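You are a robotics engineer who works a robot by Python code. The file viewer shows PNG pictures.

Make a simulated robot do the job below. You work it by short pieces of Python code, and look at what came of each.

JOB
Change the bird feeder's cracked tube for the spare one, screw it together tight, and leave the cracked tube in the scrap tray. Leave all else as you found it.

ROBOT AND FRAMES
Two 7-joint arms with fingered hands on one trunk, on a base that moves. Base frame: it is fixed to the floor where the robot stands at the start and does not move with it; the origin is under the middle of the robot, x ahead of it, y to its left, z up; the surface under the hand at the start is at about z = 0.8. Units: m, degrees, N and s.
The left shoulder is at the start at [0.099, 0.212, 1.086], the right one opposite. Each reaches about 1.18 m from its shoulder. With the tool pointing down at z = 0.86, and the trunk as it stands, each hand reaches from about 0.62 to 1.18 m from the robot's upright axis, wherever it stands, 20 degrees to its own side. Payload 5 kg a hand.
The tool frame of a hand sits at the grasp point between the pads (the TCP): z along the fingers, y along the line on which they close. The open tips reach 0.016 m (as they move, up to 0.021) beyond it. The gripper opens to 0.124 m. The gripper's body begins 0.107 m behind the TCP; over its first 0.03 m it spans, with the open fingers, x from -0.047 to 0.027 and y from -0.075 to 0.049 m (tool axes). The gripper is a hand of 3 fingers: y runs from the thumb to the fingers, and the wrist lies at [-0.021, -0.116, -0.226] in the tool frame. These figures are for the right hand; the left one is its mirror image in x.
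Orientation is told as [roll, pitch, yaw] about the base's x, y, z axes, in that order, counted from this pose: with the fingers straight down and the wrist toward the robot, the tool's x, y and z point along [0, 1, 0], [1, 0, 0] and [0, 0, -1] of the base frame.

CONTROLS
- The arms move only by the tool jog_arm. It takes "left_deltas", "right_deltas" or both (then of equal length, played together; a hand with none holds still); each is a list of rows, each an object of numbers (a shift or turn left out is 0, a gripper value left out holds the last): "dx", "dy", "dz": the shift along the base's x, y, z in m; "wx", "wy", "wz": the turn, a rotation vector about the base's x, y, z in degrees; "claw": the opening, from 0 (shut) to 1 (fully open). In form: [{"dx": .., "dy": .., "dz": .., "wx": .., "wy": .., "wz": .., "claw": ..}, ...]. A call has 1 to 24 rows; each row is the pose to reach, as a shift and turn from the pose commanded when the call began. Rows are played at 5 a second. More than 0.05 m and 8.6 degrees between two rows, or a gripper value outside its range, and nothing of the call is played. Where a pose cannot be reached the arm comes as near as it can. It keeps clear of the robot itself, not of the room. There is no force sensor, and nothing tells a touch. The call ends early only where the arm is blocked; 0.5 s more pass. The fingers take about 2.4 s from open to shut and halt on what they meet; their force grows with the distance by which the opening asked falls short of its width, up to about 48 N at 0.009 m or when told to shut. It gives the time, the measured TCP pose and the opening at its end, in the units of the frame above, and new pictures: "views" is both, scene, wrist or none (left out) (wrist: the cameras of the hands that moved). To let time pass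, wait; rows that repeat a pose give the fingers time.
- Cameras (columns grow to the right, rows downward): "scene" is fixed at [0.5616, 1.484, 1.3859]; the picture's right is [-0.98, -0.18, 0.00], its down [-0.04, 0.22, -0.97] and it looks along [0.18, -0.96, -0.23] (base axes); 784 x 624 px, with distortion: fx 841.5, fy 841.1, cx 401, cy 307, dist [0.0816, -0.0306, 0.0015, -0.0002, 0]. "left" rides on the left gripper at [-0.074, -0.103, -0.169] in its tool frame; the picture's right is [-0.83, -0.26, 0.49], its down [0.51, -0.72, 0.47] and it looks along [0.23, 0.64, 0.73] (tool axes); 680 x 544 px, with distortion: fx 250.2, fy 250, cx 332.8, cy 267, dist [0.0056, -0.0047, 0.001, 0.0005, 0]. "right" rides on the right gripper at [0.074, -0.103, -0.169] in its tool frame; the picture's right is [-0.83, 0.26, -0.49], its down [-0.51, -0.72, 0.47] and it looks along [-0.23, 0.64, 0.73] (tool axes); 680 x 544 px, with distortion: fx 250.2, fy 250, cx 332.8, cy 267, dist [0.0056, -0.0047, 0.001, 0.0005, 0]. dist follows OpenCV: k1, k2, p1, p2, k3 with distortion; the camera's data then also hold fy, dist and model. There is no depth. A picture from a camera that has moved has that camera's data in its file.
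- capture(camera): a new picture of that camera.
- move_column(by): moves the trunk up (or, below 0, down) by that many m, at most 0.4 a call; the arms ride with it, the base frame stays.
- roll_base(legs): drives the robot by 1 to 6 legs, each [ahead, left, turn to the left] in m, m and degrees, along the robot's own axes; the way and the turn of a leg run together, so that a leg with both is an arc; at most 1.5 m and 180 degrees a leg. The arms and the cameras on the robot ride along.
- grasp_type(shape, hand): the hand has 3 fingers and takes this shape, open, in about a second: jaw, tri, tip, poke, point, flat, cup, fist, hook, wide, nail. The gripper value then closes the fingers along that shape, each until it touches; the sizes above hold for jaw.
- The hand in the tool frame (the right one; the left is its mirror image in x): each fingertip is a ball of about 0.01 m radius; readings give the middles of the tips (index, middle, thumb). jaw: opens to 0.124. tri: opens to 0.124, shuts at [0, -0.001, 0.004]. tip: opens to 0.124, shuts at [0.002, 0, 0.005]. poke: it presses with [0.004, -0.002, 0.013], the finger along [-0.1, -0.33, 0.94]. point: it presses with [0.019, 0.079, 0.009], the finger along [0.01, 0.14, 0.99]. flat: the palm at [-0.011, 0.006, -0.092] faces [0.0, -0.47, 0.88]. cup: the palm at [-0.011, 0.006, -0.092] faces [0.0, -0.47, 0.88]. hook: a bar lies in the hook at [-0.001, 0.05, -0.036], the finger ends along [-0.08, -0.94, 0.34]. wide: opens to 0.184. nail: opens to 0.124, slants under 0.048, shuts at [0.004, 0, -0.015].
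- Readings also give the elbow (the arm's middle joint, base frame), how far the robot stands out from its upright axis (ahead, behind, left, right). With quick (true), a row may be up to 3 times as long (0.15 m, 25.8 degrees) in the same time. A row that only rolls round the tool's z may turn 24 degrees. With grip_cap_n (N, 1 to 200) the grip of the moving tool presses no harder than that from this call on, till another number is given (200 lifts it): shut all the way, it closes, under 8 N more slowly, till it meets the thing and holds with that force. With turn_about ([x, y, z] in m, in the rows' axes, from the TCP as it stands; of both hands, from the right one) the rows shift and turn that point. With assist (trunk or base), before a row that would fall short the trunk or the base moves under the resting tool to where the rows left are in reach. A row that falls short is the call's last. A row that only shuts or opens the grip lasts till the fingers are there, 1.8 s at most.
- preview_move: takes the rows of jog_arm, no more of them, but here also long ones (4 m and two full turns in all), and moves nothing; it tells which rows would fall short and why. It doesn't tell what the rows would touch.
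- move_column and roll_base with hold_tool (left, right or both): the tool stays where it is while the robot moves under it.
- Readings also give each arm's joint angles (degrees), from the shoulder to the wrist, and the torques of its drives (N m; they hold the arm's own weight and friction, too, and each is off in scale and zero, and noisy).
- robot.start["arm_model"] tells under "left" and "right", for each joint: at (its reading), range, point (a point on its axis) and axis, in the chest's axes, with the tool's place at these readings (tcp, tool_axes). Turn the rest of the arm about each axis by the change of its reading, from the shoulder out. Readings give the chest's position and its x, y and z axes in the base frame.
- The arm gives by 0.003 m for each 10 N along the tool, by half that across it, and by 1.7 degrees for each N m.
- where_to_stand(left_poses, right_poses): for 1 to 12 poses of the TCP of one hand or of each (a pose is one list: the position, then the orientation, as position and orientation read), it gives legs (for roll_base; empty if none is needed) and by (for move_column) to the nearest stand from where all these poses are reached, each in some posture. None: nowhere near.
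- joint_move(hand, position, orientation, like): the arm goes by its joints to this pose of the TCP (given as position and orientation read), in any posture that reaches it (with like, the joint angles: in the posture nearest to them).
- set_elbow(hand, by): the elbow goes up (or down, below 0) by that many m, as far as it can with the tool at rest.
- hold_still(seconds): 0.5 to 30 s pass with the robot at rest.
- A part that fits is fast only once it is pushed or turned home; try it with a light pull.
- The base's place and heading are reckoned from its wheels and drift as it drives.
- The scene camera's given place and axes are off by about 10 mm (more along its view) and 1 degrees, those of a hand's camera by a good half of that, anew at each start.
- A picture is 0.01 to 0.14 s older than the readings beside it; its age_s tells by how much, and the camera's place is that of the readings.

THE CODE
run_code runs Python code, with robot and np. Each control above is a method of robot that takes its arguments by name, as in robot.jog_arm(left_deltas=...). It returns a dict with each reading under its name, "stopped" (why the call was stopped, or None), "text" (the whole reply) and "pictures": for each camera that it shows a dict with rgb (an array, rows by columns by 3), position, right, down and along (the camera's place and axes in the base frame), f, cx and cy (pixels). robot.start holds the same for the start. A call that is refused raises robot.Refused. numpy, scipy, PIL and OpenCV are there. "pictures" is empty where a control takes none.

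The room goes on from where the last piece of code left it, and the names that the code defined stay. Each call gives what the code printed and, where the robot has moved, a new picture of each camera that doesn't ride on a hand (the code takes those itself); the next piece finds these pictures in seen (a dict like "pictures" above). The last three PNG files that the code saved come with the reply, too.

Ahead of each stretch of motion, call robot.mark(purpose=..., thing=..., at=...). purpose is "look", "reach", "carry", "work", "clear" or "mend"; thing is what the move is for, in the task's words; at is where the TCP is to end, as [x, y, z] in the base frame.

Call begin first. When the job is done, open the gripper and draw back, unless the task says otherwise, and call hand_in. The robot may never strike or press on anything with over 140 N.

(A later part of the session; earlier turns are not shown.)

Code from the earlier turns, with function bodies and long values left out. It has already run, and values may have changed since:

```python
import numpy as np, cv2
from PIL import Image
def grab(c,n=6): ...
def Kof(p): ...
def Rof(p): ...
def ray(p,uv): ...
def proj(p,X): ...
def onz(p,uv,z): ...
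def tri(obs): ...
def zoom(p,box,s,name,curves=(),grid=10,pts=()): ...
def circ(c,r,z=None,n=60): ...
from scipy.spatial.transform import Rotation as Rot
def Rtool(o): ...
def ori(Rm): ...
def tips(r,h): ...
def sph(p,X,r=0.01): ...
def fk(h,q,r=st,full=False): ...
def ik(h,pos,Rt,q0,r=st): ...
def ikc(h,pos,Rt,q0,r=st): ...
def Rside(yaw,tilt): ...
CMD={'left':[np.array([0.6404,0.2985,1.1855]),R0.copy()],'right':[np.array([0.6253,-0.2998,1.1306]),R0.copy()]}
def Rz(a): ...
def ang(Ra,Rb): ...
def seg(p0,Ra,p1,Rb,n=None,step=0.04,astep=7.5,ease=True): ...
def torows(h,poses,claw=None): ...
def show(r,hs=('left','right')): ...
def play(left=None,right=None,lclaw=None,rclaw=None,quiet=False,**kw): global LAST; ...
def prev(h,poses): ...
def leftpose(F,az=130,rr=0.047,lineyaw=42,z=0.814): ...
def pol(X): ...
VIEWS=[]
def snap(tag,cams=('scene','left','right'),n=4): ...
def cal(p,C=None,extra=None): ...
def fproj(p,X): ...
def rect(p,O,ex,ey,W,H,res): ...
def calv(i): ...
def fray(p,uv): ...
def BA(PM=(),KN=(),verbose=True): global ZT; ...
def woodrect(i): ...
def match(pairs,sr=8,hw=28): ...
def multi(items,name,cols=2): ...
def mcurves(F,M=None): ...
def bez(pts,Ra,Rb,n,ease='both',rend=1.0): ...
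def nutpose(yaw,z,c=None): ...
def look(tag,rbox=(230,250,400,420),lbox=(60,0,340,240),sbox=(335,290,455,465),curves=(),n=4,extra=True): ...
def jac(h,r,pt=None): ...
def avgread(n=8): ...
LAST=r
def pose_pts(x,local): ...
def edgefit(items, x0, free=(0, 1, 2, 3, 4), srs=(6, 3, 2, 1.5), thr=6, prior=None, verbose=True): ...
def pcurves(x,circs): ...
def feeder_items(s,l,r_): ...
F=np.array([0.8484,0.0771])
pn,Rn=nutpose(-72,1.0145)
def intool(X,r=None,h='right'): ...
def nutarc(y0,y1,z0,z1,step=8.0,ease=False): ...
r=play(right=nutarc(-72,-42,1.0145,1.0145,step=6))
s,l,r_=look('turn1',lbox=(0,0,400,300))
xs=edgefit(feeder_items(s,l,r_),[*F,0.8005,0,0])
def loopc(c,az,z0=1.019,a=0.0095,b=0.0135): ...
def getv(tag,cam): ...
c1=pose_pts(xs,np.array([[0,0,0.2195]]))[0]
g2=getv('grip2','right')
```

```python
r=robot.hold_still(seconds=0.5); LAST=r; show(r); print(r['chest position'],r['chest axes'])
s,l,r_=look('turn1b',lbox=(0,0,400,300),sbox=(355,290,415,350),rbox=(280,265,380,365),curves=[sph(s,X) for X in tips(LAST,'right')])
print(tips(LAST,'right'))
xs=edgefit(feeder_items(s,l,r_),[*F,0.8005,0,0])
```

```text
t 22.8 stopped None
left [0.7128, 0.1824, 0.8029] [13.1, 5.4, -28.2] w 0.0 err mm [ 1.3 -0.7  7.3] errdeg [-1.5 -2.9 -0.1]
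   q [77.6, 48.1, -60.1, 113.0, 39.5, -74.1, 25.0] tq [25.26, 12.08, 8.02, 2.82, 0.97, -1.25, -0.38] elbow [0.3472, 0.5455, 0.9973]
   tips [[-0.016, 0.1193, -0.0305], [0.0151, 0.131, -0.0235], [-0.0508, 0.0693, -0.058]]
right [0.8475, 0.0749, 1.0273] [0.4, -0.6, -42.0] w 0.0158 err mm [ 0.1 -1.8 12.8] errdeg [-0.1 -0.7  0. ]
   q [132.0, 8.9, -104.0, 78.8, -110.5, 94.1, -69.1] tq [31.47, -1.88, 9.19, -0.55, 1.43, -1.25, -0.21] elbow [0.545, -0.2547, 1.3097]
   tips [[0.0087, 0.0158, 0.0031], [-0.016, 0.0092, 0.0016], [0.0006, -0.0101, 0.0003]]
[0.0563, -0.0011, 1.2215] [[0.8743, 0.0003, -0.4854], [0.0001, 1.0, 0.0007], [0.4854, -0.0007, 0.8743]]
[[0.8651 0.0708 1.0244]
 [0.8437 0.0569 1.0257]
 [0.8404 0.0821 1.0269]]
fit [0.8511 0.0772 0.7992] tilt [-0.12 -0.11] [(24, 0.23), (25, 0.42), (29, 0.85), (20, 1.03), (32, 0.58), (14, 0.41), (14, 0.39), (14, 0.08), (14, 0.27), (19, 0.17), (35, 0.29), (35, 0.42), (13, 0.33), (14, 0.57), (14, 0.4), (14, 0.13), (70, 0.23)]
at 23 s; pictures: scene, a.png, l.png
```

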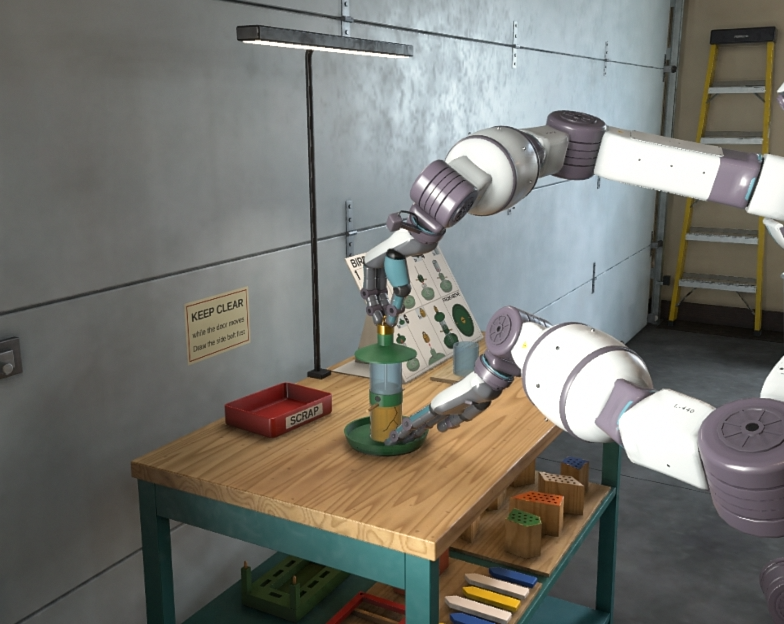

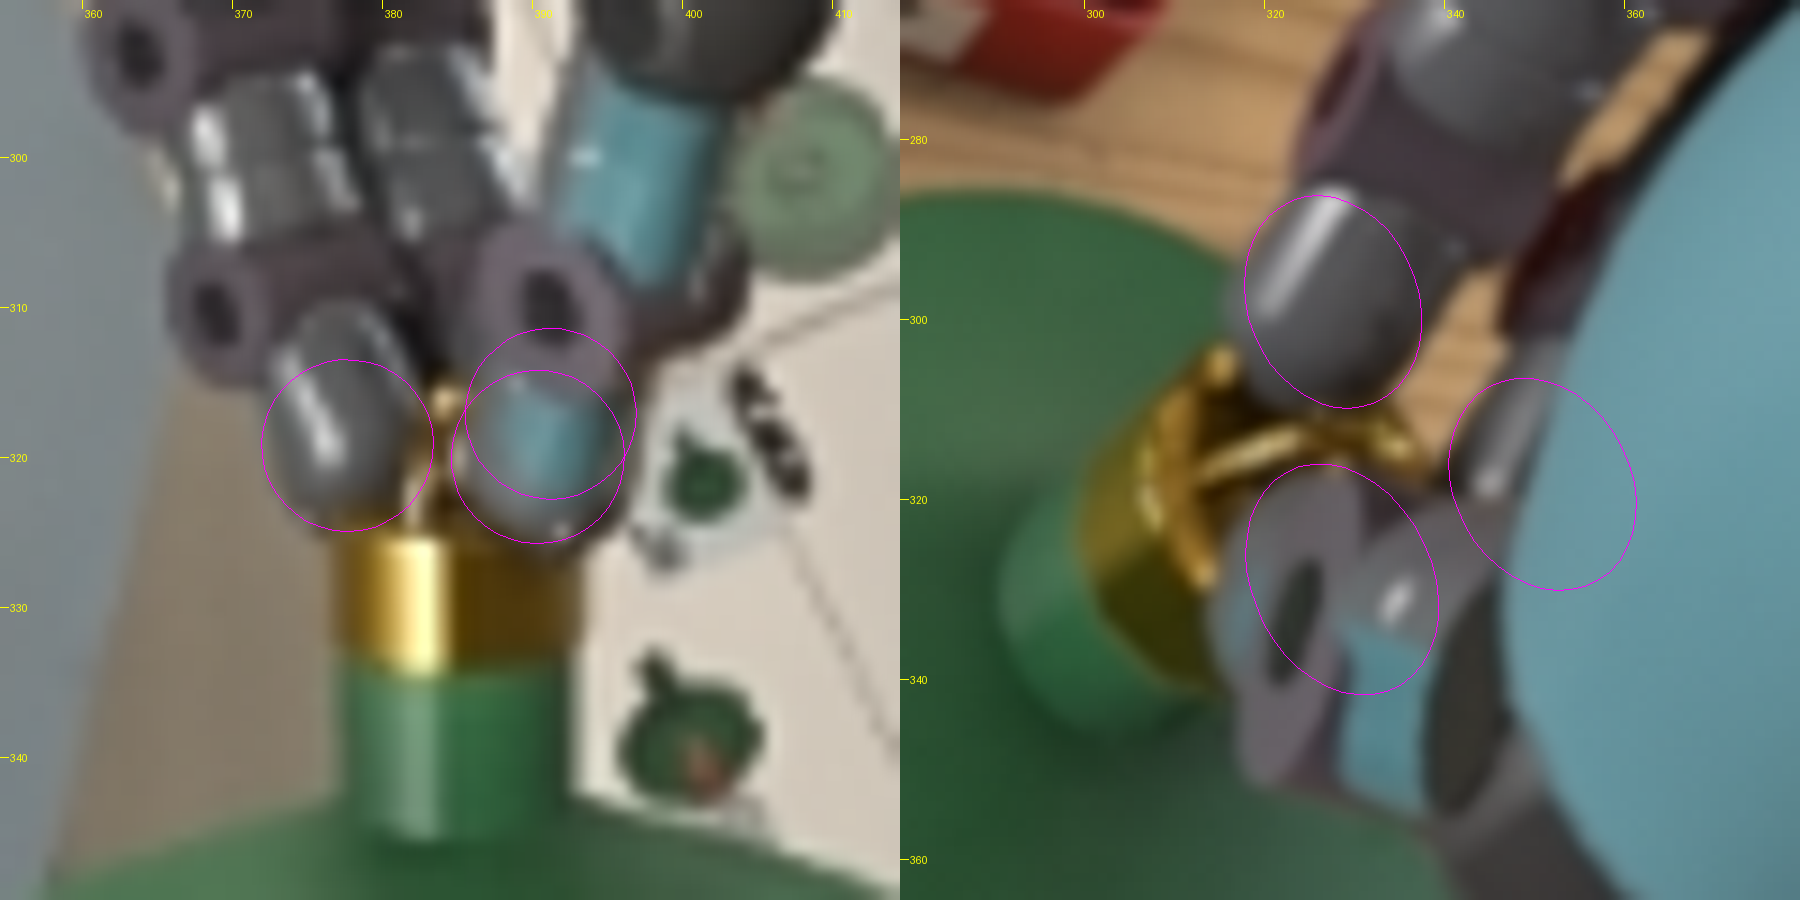

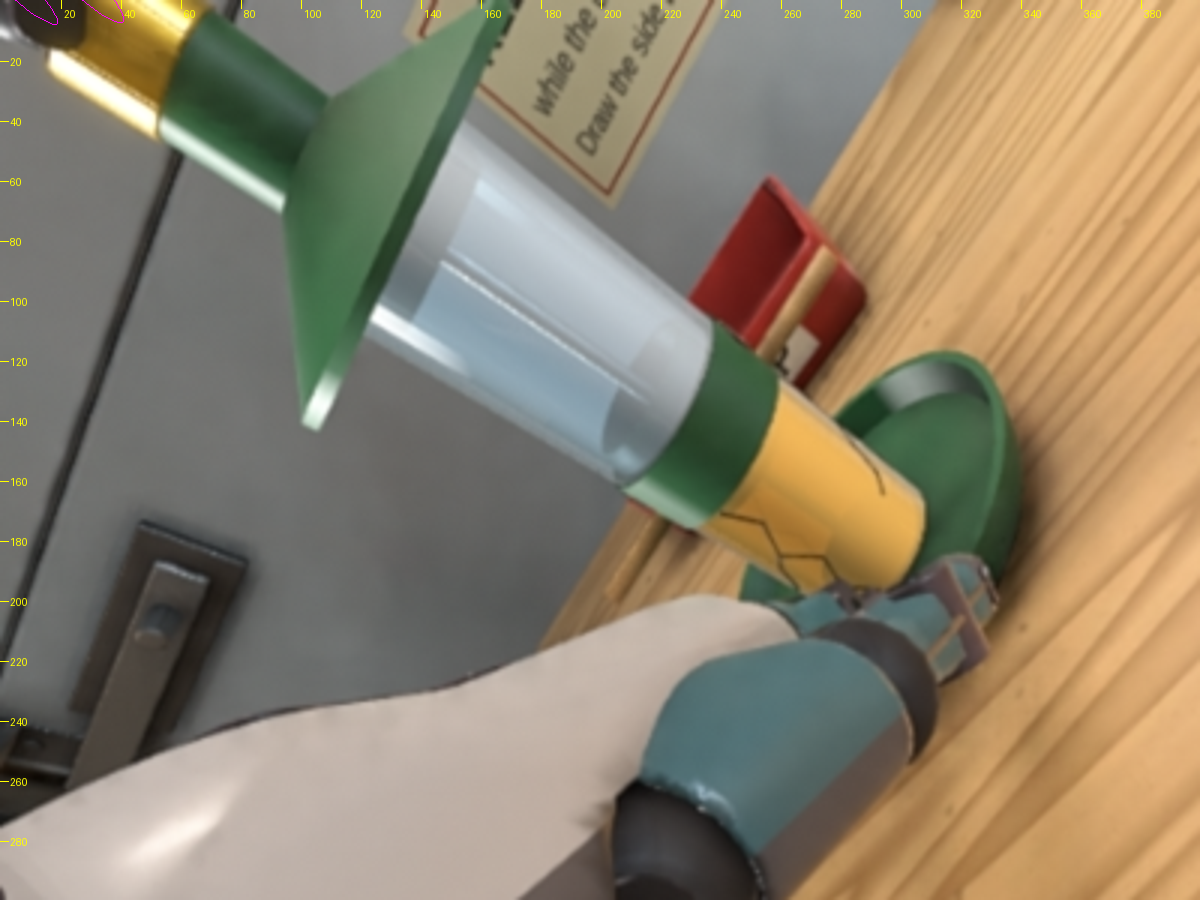

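```python
xs=edgefit(feeder_items(s,None,r_),[0.851,0.077,0.8003,0,0],free=(0,1))
F=xs[:2].copy(); NO=np.array([0.001,0.0005,0])
ZN=1.010
robot.mark(purpose='mend',thing='cap nut of the bird feeder, grip it lower',at=[float(x) for x in nutpose(-42,ZN)[0]])
Rp=[nutpose(-42,z) for z in (1.021,1.024,1.022,1.016,1.0115,ZN,ZN)]
r=play(right=Rp,rclaw=[0.2,0.3,0.36,0.36,0.36,0.33,0.0],grip_cap_n=12)
def c3(T):
    A=2*(T[1:,:2]-T[0,:2]); b=(T[1:,:2]**2).sum(1)-(T[0,:2]**2).sum(); c=np.linalg.solve(A,b); return c,np.linalg.norm(T[0,:2]-c)
print(c3(np.array(r['right_fingertips'])),tips(r,'right'))
s,l,r_=look('grip3',lbox=(0,0,400,300))
xs=edgefit(feeder_items(s,None,r_),[*F,0.8003,0,0],free=(0,1))
```

```text
fit [0.8508 0.0774 0.8003] tilt [0. 0.] [(23, 0.13), (25, 0.18), (30, 0.27), (32, 0.57), (32, 0.17), (14, 0.36), (14, 0.45), (14, 0.07), (14, 0.27), (70, 0.36)]
t 25.6 stopped None
right [0.8481, 0.077, 1.0114] [-0.1, -0.1, -42.1] w 0.0172 err mm [-1.6  0.   1.4] errdeg [-0.1 -0.  -0.1]
   q [131.9, 8.4, -105.4, 78.3, -109.6, 92.9, -68.9] tq [48.25, 2.35, 16.1, -5.2, -1.61, 0.16, 0.09] elbow [0.5467, -0.2489, 1.3044]
   tips [[0.0093, 0.022, 0.0053], [-0.0166, 0.015, 0.0051], [0.0002, -0.0201, 0.0041]]
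(array([0.0009, 0.0018]), np.float64(0.021899596355586474)) [[0.8707 0.0691 1.0061]
 [0.8481 0.0546 1.0064]
 [0.8333 0.0906 1.0073]]
fit [0.851  0.0774 0.8003] tilt [0. 0.] [(23, 0.16), (25, 0.37), (29, 0.2), (31, 0.56), (32, 0.16), (14, 0.12), (14, 0.34), (11, 0.35), (12, 0.18), (64, 0.52)]
at 26 s; pictures: scene, a.png, l.png
```

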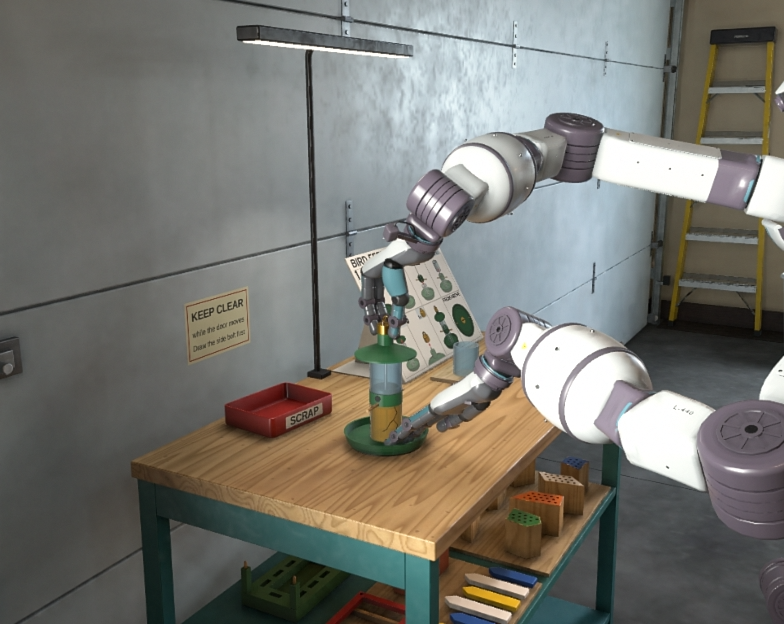

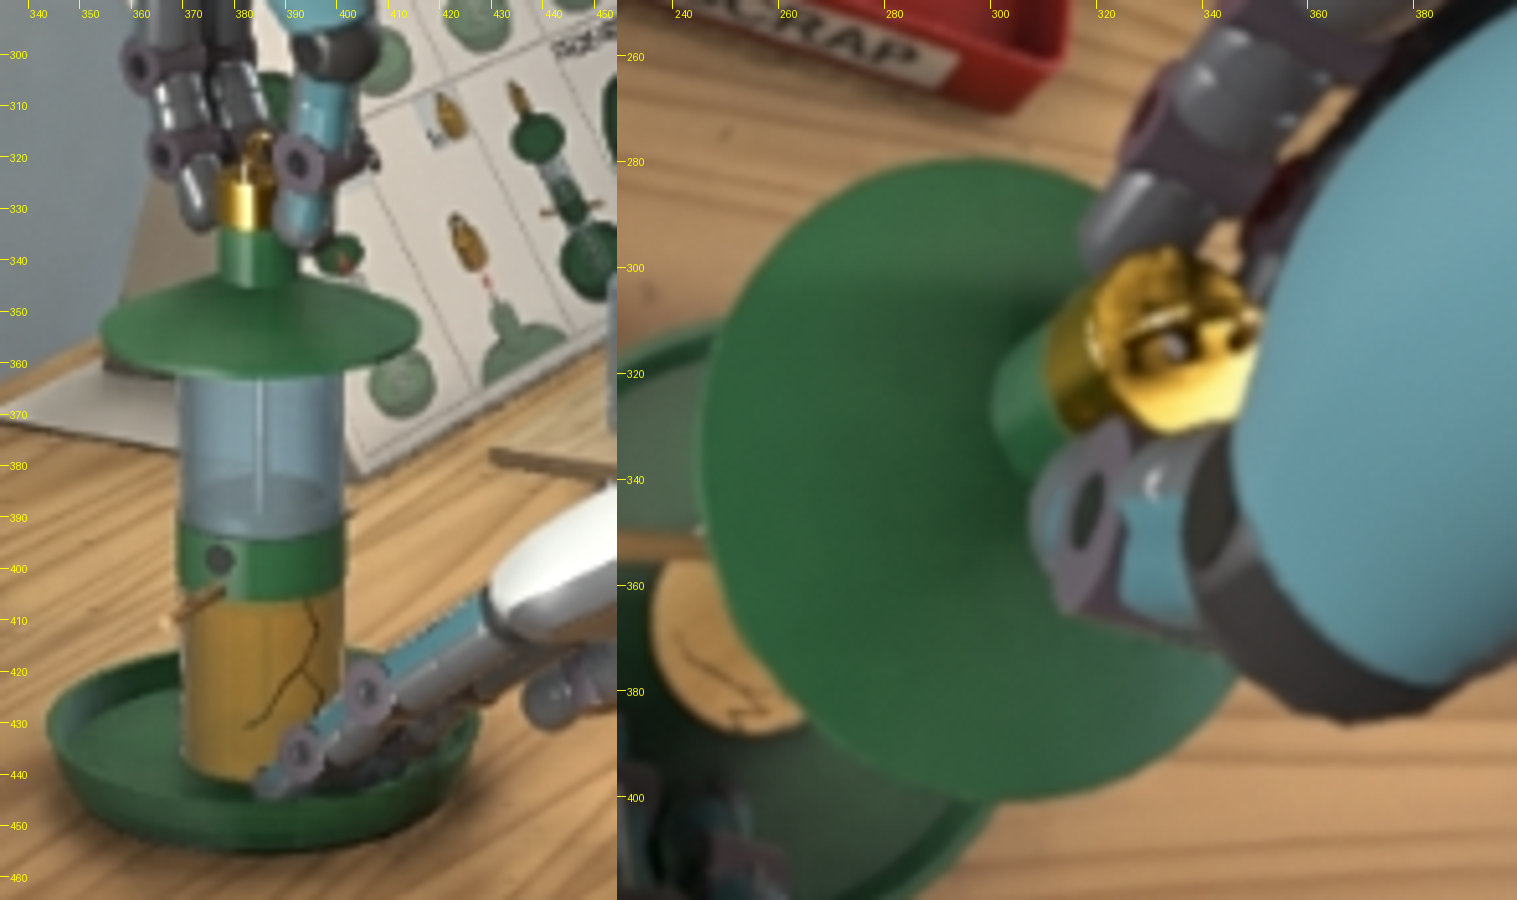

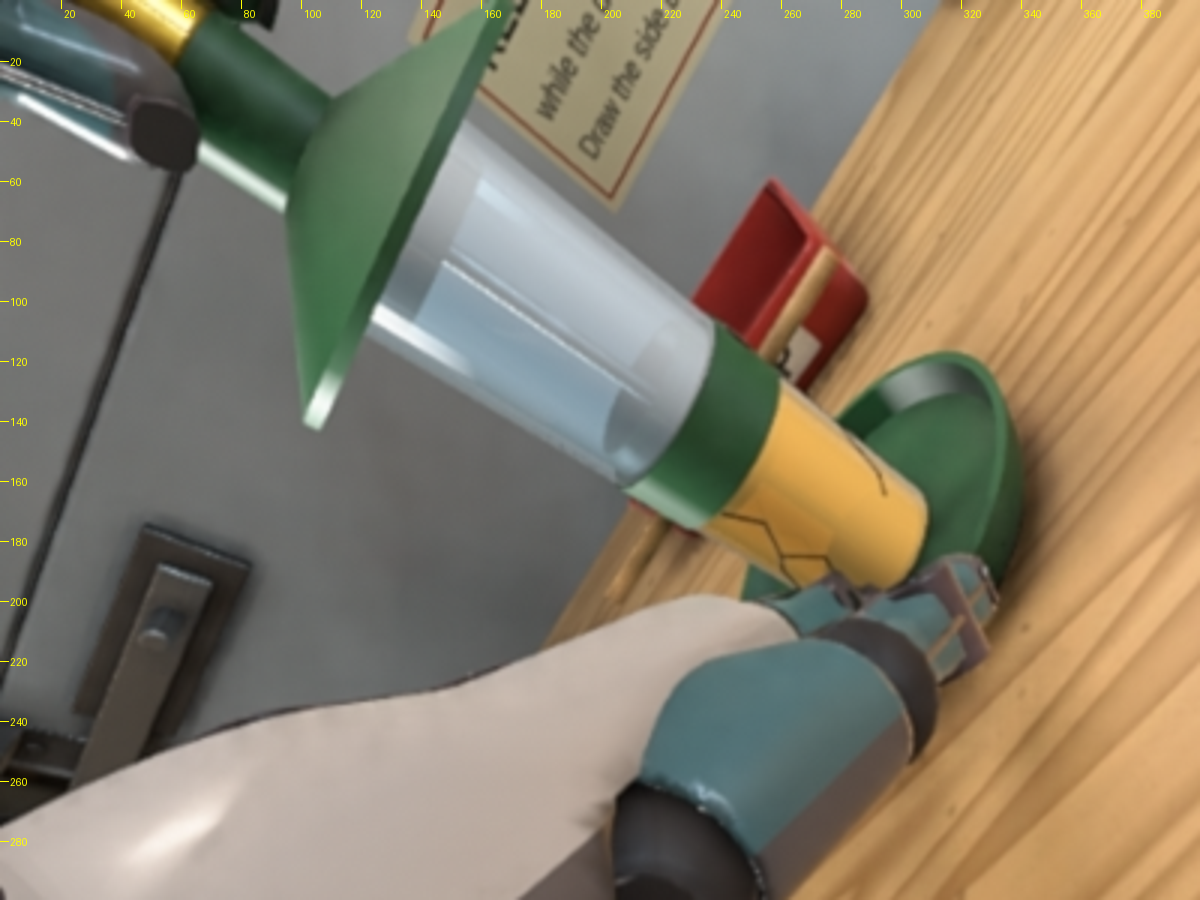

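```python
robot.mark(purpose='work',thing='cap nut of the bird feeder, unscrew it',at=[float(x) for x in nutpose(48,ZN)[0]])
r=play(right=nutarc(-42,-18,ZN,ZN,step=6)); print(r['chest position'])
print(c3(np.array(r['right_fingertips'])),tips(r,'right'))
s,l,r_=look('turn2',lbox=(0,0,400,300),sbox=(355,290,415,350),rbox=(280,265,380,365))
xs=edgefit(feeder_items(s,None,r_),[*F,0.8003,0,0],free=(0,1))
```

```text
t 27.7 stopped None
right [0.8497, 0.0767, 1.0108] [0.0, -0.3, -18.6] w 0.0155 err mm [-0.3  0.1  0.8] errdeg [-0.1 -0.3 -0.6]
   q [132.3, 14.4, -105.1, 85.5, -114.2, 79.7, -86.2] tq [46.6, 2.75, 16.13, -5.26, -1.47, 0.44, -0.23] elbow [0.5389, -0.2978, 1.3073]
   tips [[0.0087, 0.0212, 0.0044], [-0.0167, 0.0167, 0.0037], [0.0018, -0.0194, 0.0034]]
[0.0591, 0.0005, 1.221]
(array([-0.001,  0.002]), np.float64(0.021541944637811263)) [[0.8726 0.0782 1.0065]
 [0.8602 0.0555 1.0072]
 [0.8319 0.0846 1.0073]]
fit [0.8517 0.0769 0.8003] tilt [0. 0.] [(24, 0.2), (25, 0.39), (24, 0.09), (30, 0.42), (32, 0.2), (14, 0.13), (14, 0.1), (10, 0.09), (13, 0.15), (66, 0.48)]
at 28 s; pictures: scene, a.png, l.png
```

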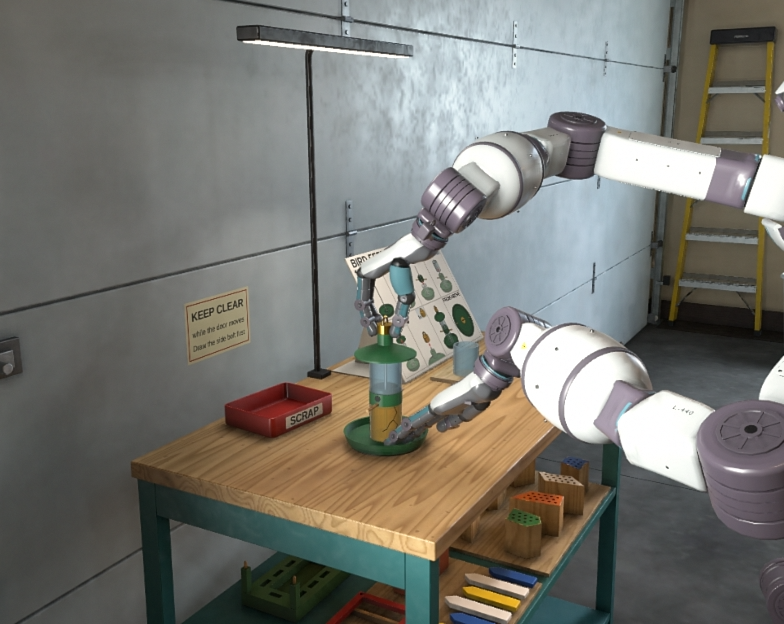

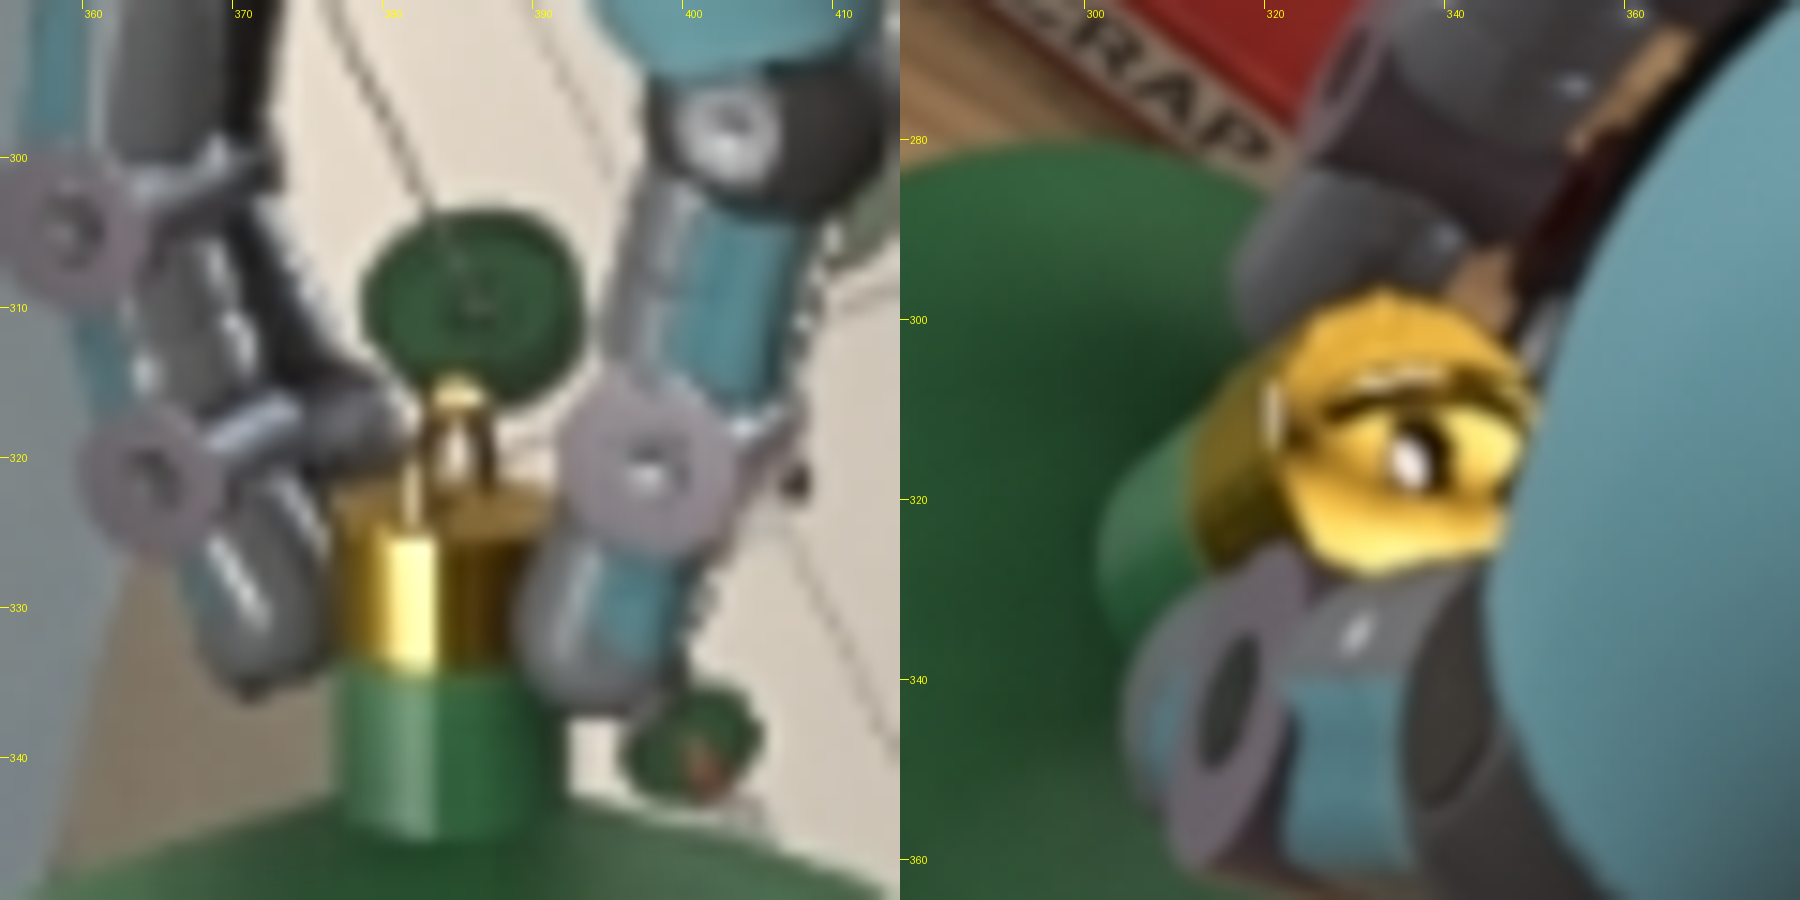

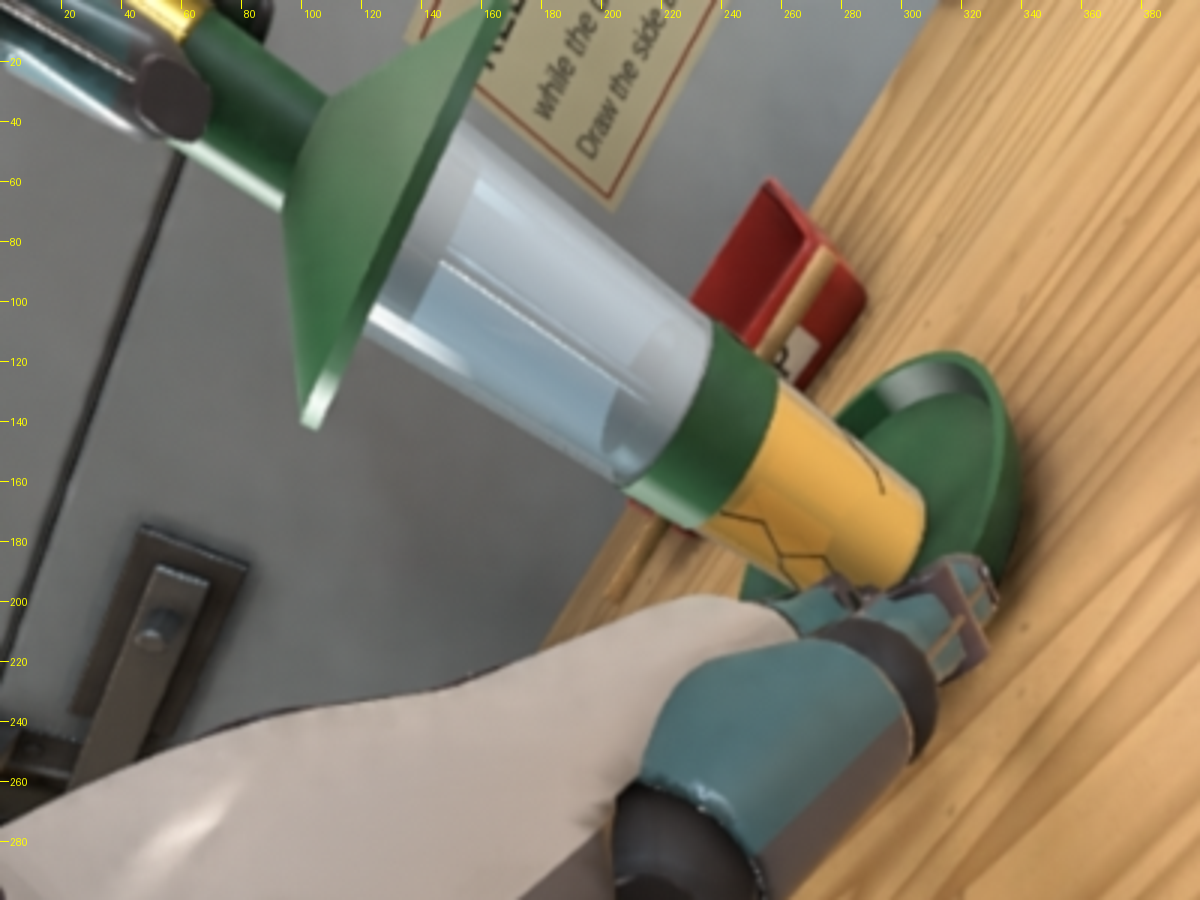

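```python
def nutview(p,c,z=1.019,half=0.022,res=0.0001):
    n=int(2*half/res); im=rect(p,np.array([c[0]+half,c[1]+half,z]),np.array([0,-1.,0]),np.array([-1.,0,0]),n,n,res)
    return im
ims=[]
for tag,c in (('hover',(0.8502,0.0822)),('grip2',(0.8487,0.0785)),('grip3',(0.851,0.0774)),('turn2',(0.8517,0.0769))):
    ims.append(nutview(getv(tag,'right'),c))
Image.fromarray(np.hstack(ims)).save('a.png')
multi([(getv(t,'scene'),(370,308,400,340),14) for t in ('start','upright','grip3','turn2')],'b.png',cols=4)
multi([(getv(t,'scene'),(358,385,410,418),9) for t in ('start','upright','grip3','turn2')],'c.png',cols=4)
```

```text
at 28 s; pictures: a.png, b.png, c.png
```

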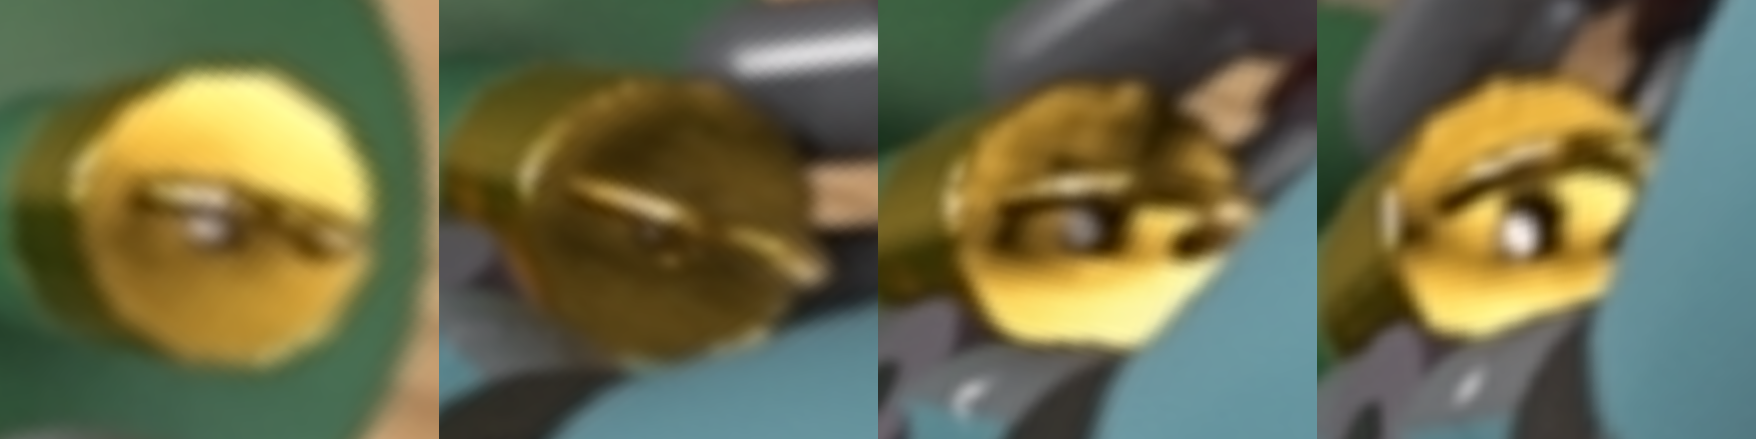

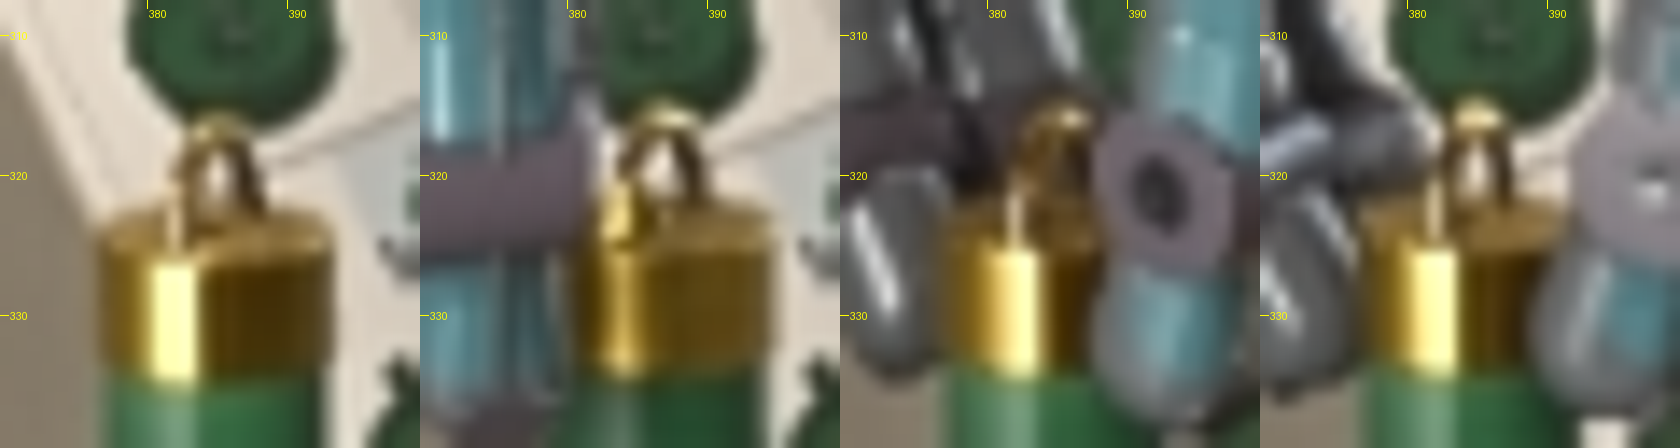

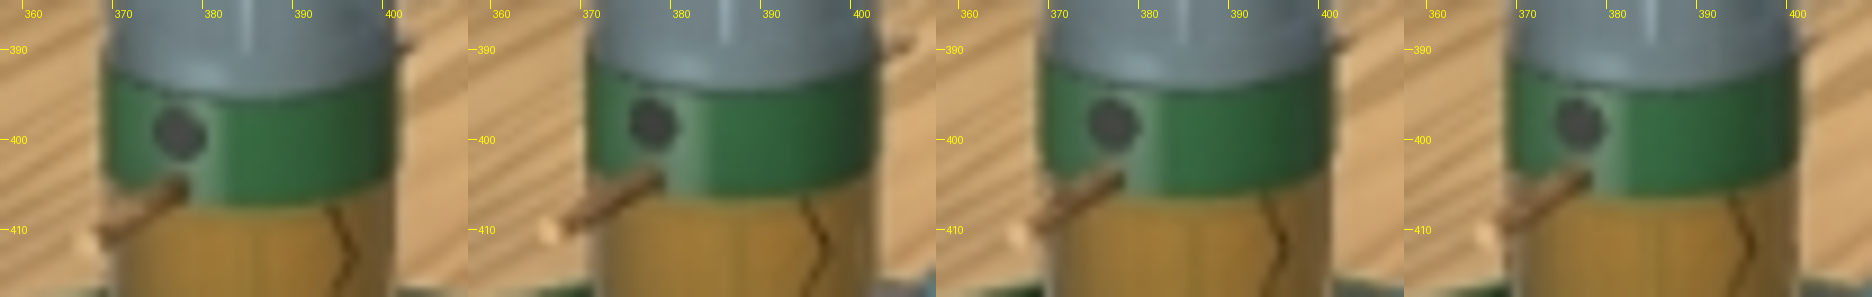

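```python
pL,RL=CMD['left']
pL2=pL+np.array([0.0003,-0.0002,-0.0042]); RL2=Rot.from_rotvec(np.radians([0.9,1.7,0])).as_matrix()@RL
F=np.array([0.8513,0.0771]); NO=np.array([0.0008,0.001,0]); ZN=1.0095
Lp=seg(pL,RL,pL2,RL2,n=4)
r=play(left=Lp,right=[nutpose(-18,ZN)]*4,rclaw=[0]*4,grip_cap_n=30); print(r['chest position'])
print(c3(np.array(r['right_fingertips'])),tips(r,'right'))
s,l,r_=look('grip4',lbox=(0,0,400,300),sbox=(355,290,415,350),rbox=(280,265,380,365))
xs=edgefit(feeder_items(s,None,r_),[*F,0.8003,0,0],free=(0,1))
```

```text
t 29.1 stopped None
left [0.7136, 0.1805, 0.8027] [13.0, 5.7, -28.2] w 0.0005 err mm [ 1.8 -2.4 11.3] errdeg [-2.3 -4.3 -0. ]
   q [78.0, 47.8, -59.9, 112.7, 40.0, -74.5, 24.5] tq [20.42, 11.13, 4.95, 0.02, 1.53, -1.55, -0.45] elbow [0.3476, 0.5483, 0.9955]
   tips [[-0.0159, 0.1185, -0.0295], [0.0151, 0.131, -0.0235], [-0.0508, 0.0693, -0.058]]
right [0.8492, 0.0776, 1.0109] [-0.1, -0.4, -18.6] w 0.0154 err mm [-0.9  1.   1.4] errdeg [-0.2 -0.3 -0.6]
   q [132.3, 14.3, -105.2, 85.3, -114.3, 79.7, -86.2] tq [46.96, 2.81, 16.38, -5.2, -1.42, 0.54, -0.28] elbow [0.5395, -0.2956, 1.3073]
   tips [[0.0073, 0.0195, 0.0054], [-0.0162, 0.0151, 0.0041], [0.0018, -0.0194, 0.0045]]
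[0.0585, -0.0, 1.2211]
(array([-0.0014,  0.0009]), np.float64(0.02053528745413827)) [[0.87   0.0783 1.0056]
 [0.8584 0.0574 1.0069]
 [0.8314 0.0855 1.0063]]
fit [0.8518 0.0776 0.8003] tilt [0. 0.] [(24, 0.18), (25, 0.25), (26, 0.24), (30, 0.6), (34, 0.17), (14, 0.2), (14, 0.01), (10, 0.03), (13, 0.05), (41, 0.32)]
at 29 s; pictures: scene, a.png, l.png
```

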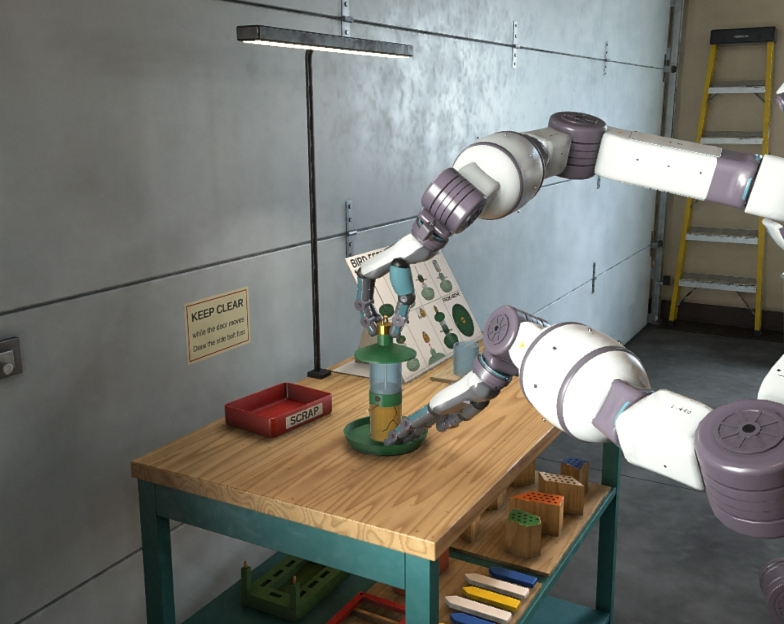

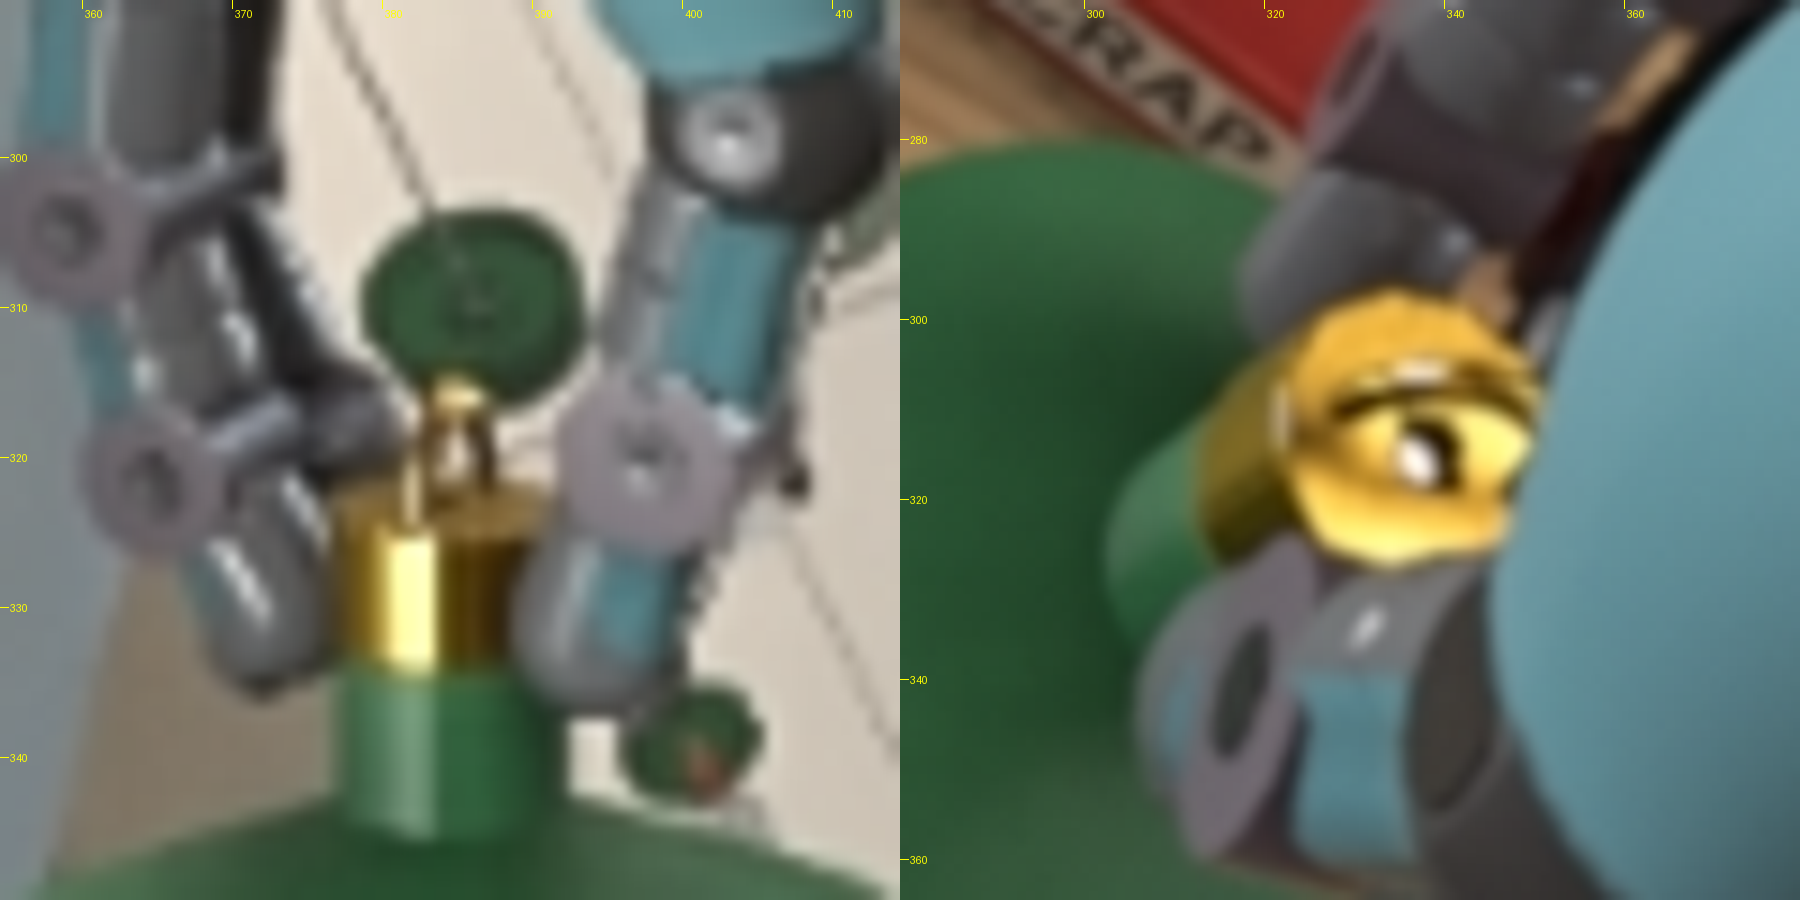

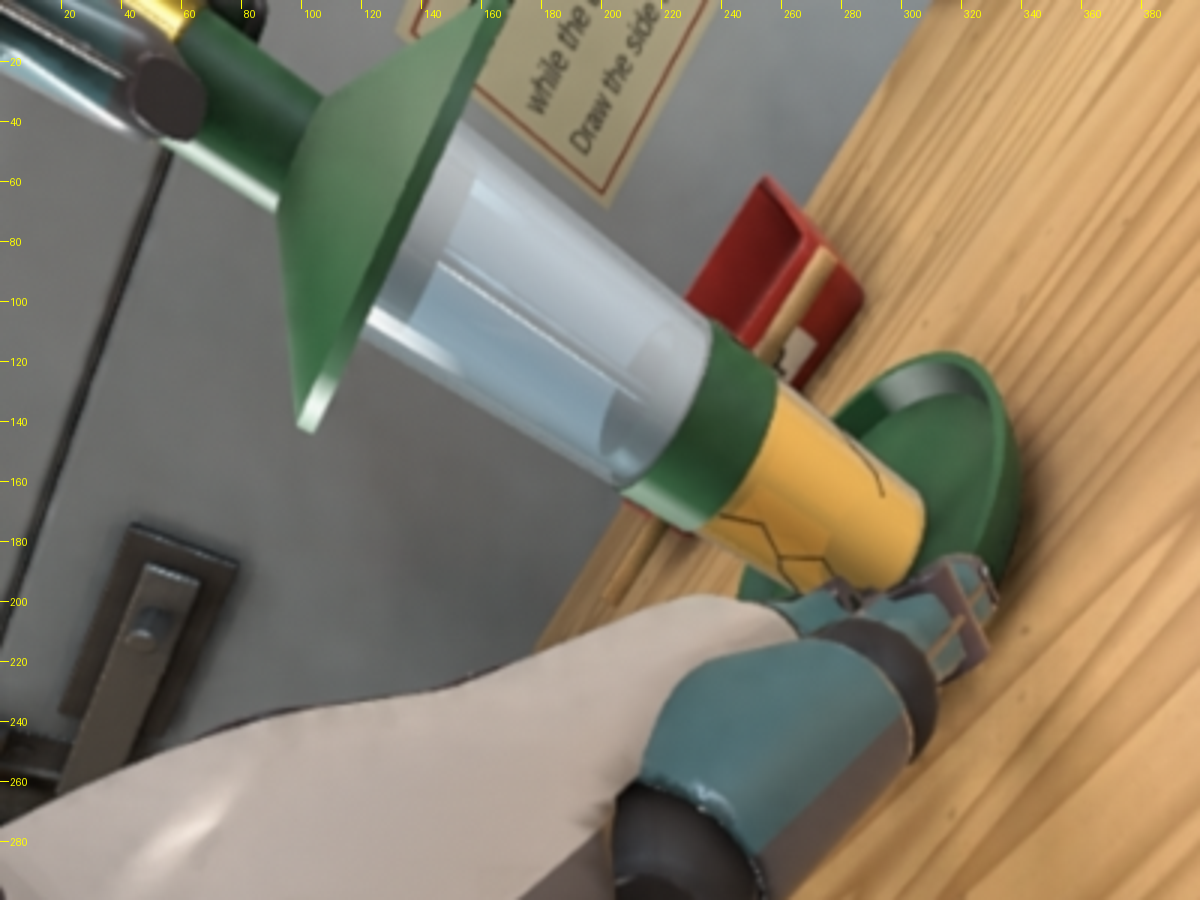

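```python
r=play(right=nutarc(-18,2,ZN,ZN,step=5)); show(r,['left'])
print(c3(np.array(r['right_fingertips'])),tips(r,'right'))
s,l,r_=look('turn3',lbox=(0,0,400,300),sbox=(345,300,425,420),rbox=(280,265,380,365))
xs=edgefit(feeder_items(s,None,r_),[*F,0.8003,0,0],free=(0,1))
```

```text
t 30.5 stopped None
right [0.849, 0.0781, 1.011] [-0.1, -0.5, 2.0] w 0.0152 err mm [-1.3  1.8  1.5] errdeg [-0.1 -0.5 -0. ]
   q [131.5, 19.2, -104.0, 88.6, -114.6, 67.5, -104.6] tq [47.26, 4.62, 16.1, -5.9, -1.63, 1.1, -0.24] elbow [0.5321, -0.3363, 1.299]
   tips [[0.0072, 0.0184, 0.005], [-0.0144, 0.0183, 0.0046], [-0.004, -0.0191, 0.0033]]
t 30.5 stopped None
left [0.7155, 0.1815, 0.8026] [13.0, 6.0, -28.3] w 0.0005 err mm [ 3.7 -1.4 11.2] errdeg [-2.2 -4.  -0.1]
   q [78.0, 47.7, -60.0, 112.6, 40.0, -74.6, 24.5] tq [21.2, 11.67, 5.24, 0.24, 1.57, -1.75, -0.6] elbow [0.3442, 0.5451, 0.9996]
   tips [[-0.0163, 0.1187, -0.0315], [0.0151, 0.1333, -0.0255], [-0.0508, 0.0693, -0.058]]
(array([-0.0035,  0.0012]), np.float64(0.020284992395058734)) [[0.8672 0.0859 1.0061]
 [0.8678 0.0643 1.0066]
 [0.8301 0.0734 1.0075]]
fit [0.852  0.0764 0.8003] tilt [0. 0.] [(24, 0.2), (25, 0.41), (27, 0.17), (31, 0.39), (33, 0.22), (14, 0.21), (14, 0.01), (14, 0.03), (12, 0.07), (54, 0.43)]
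at 30 s; pictures: scene, a.png, l.png
```

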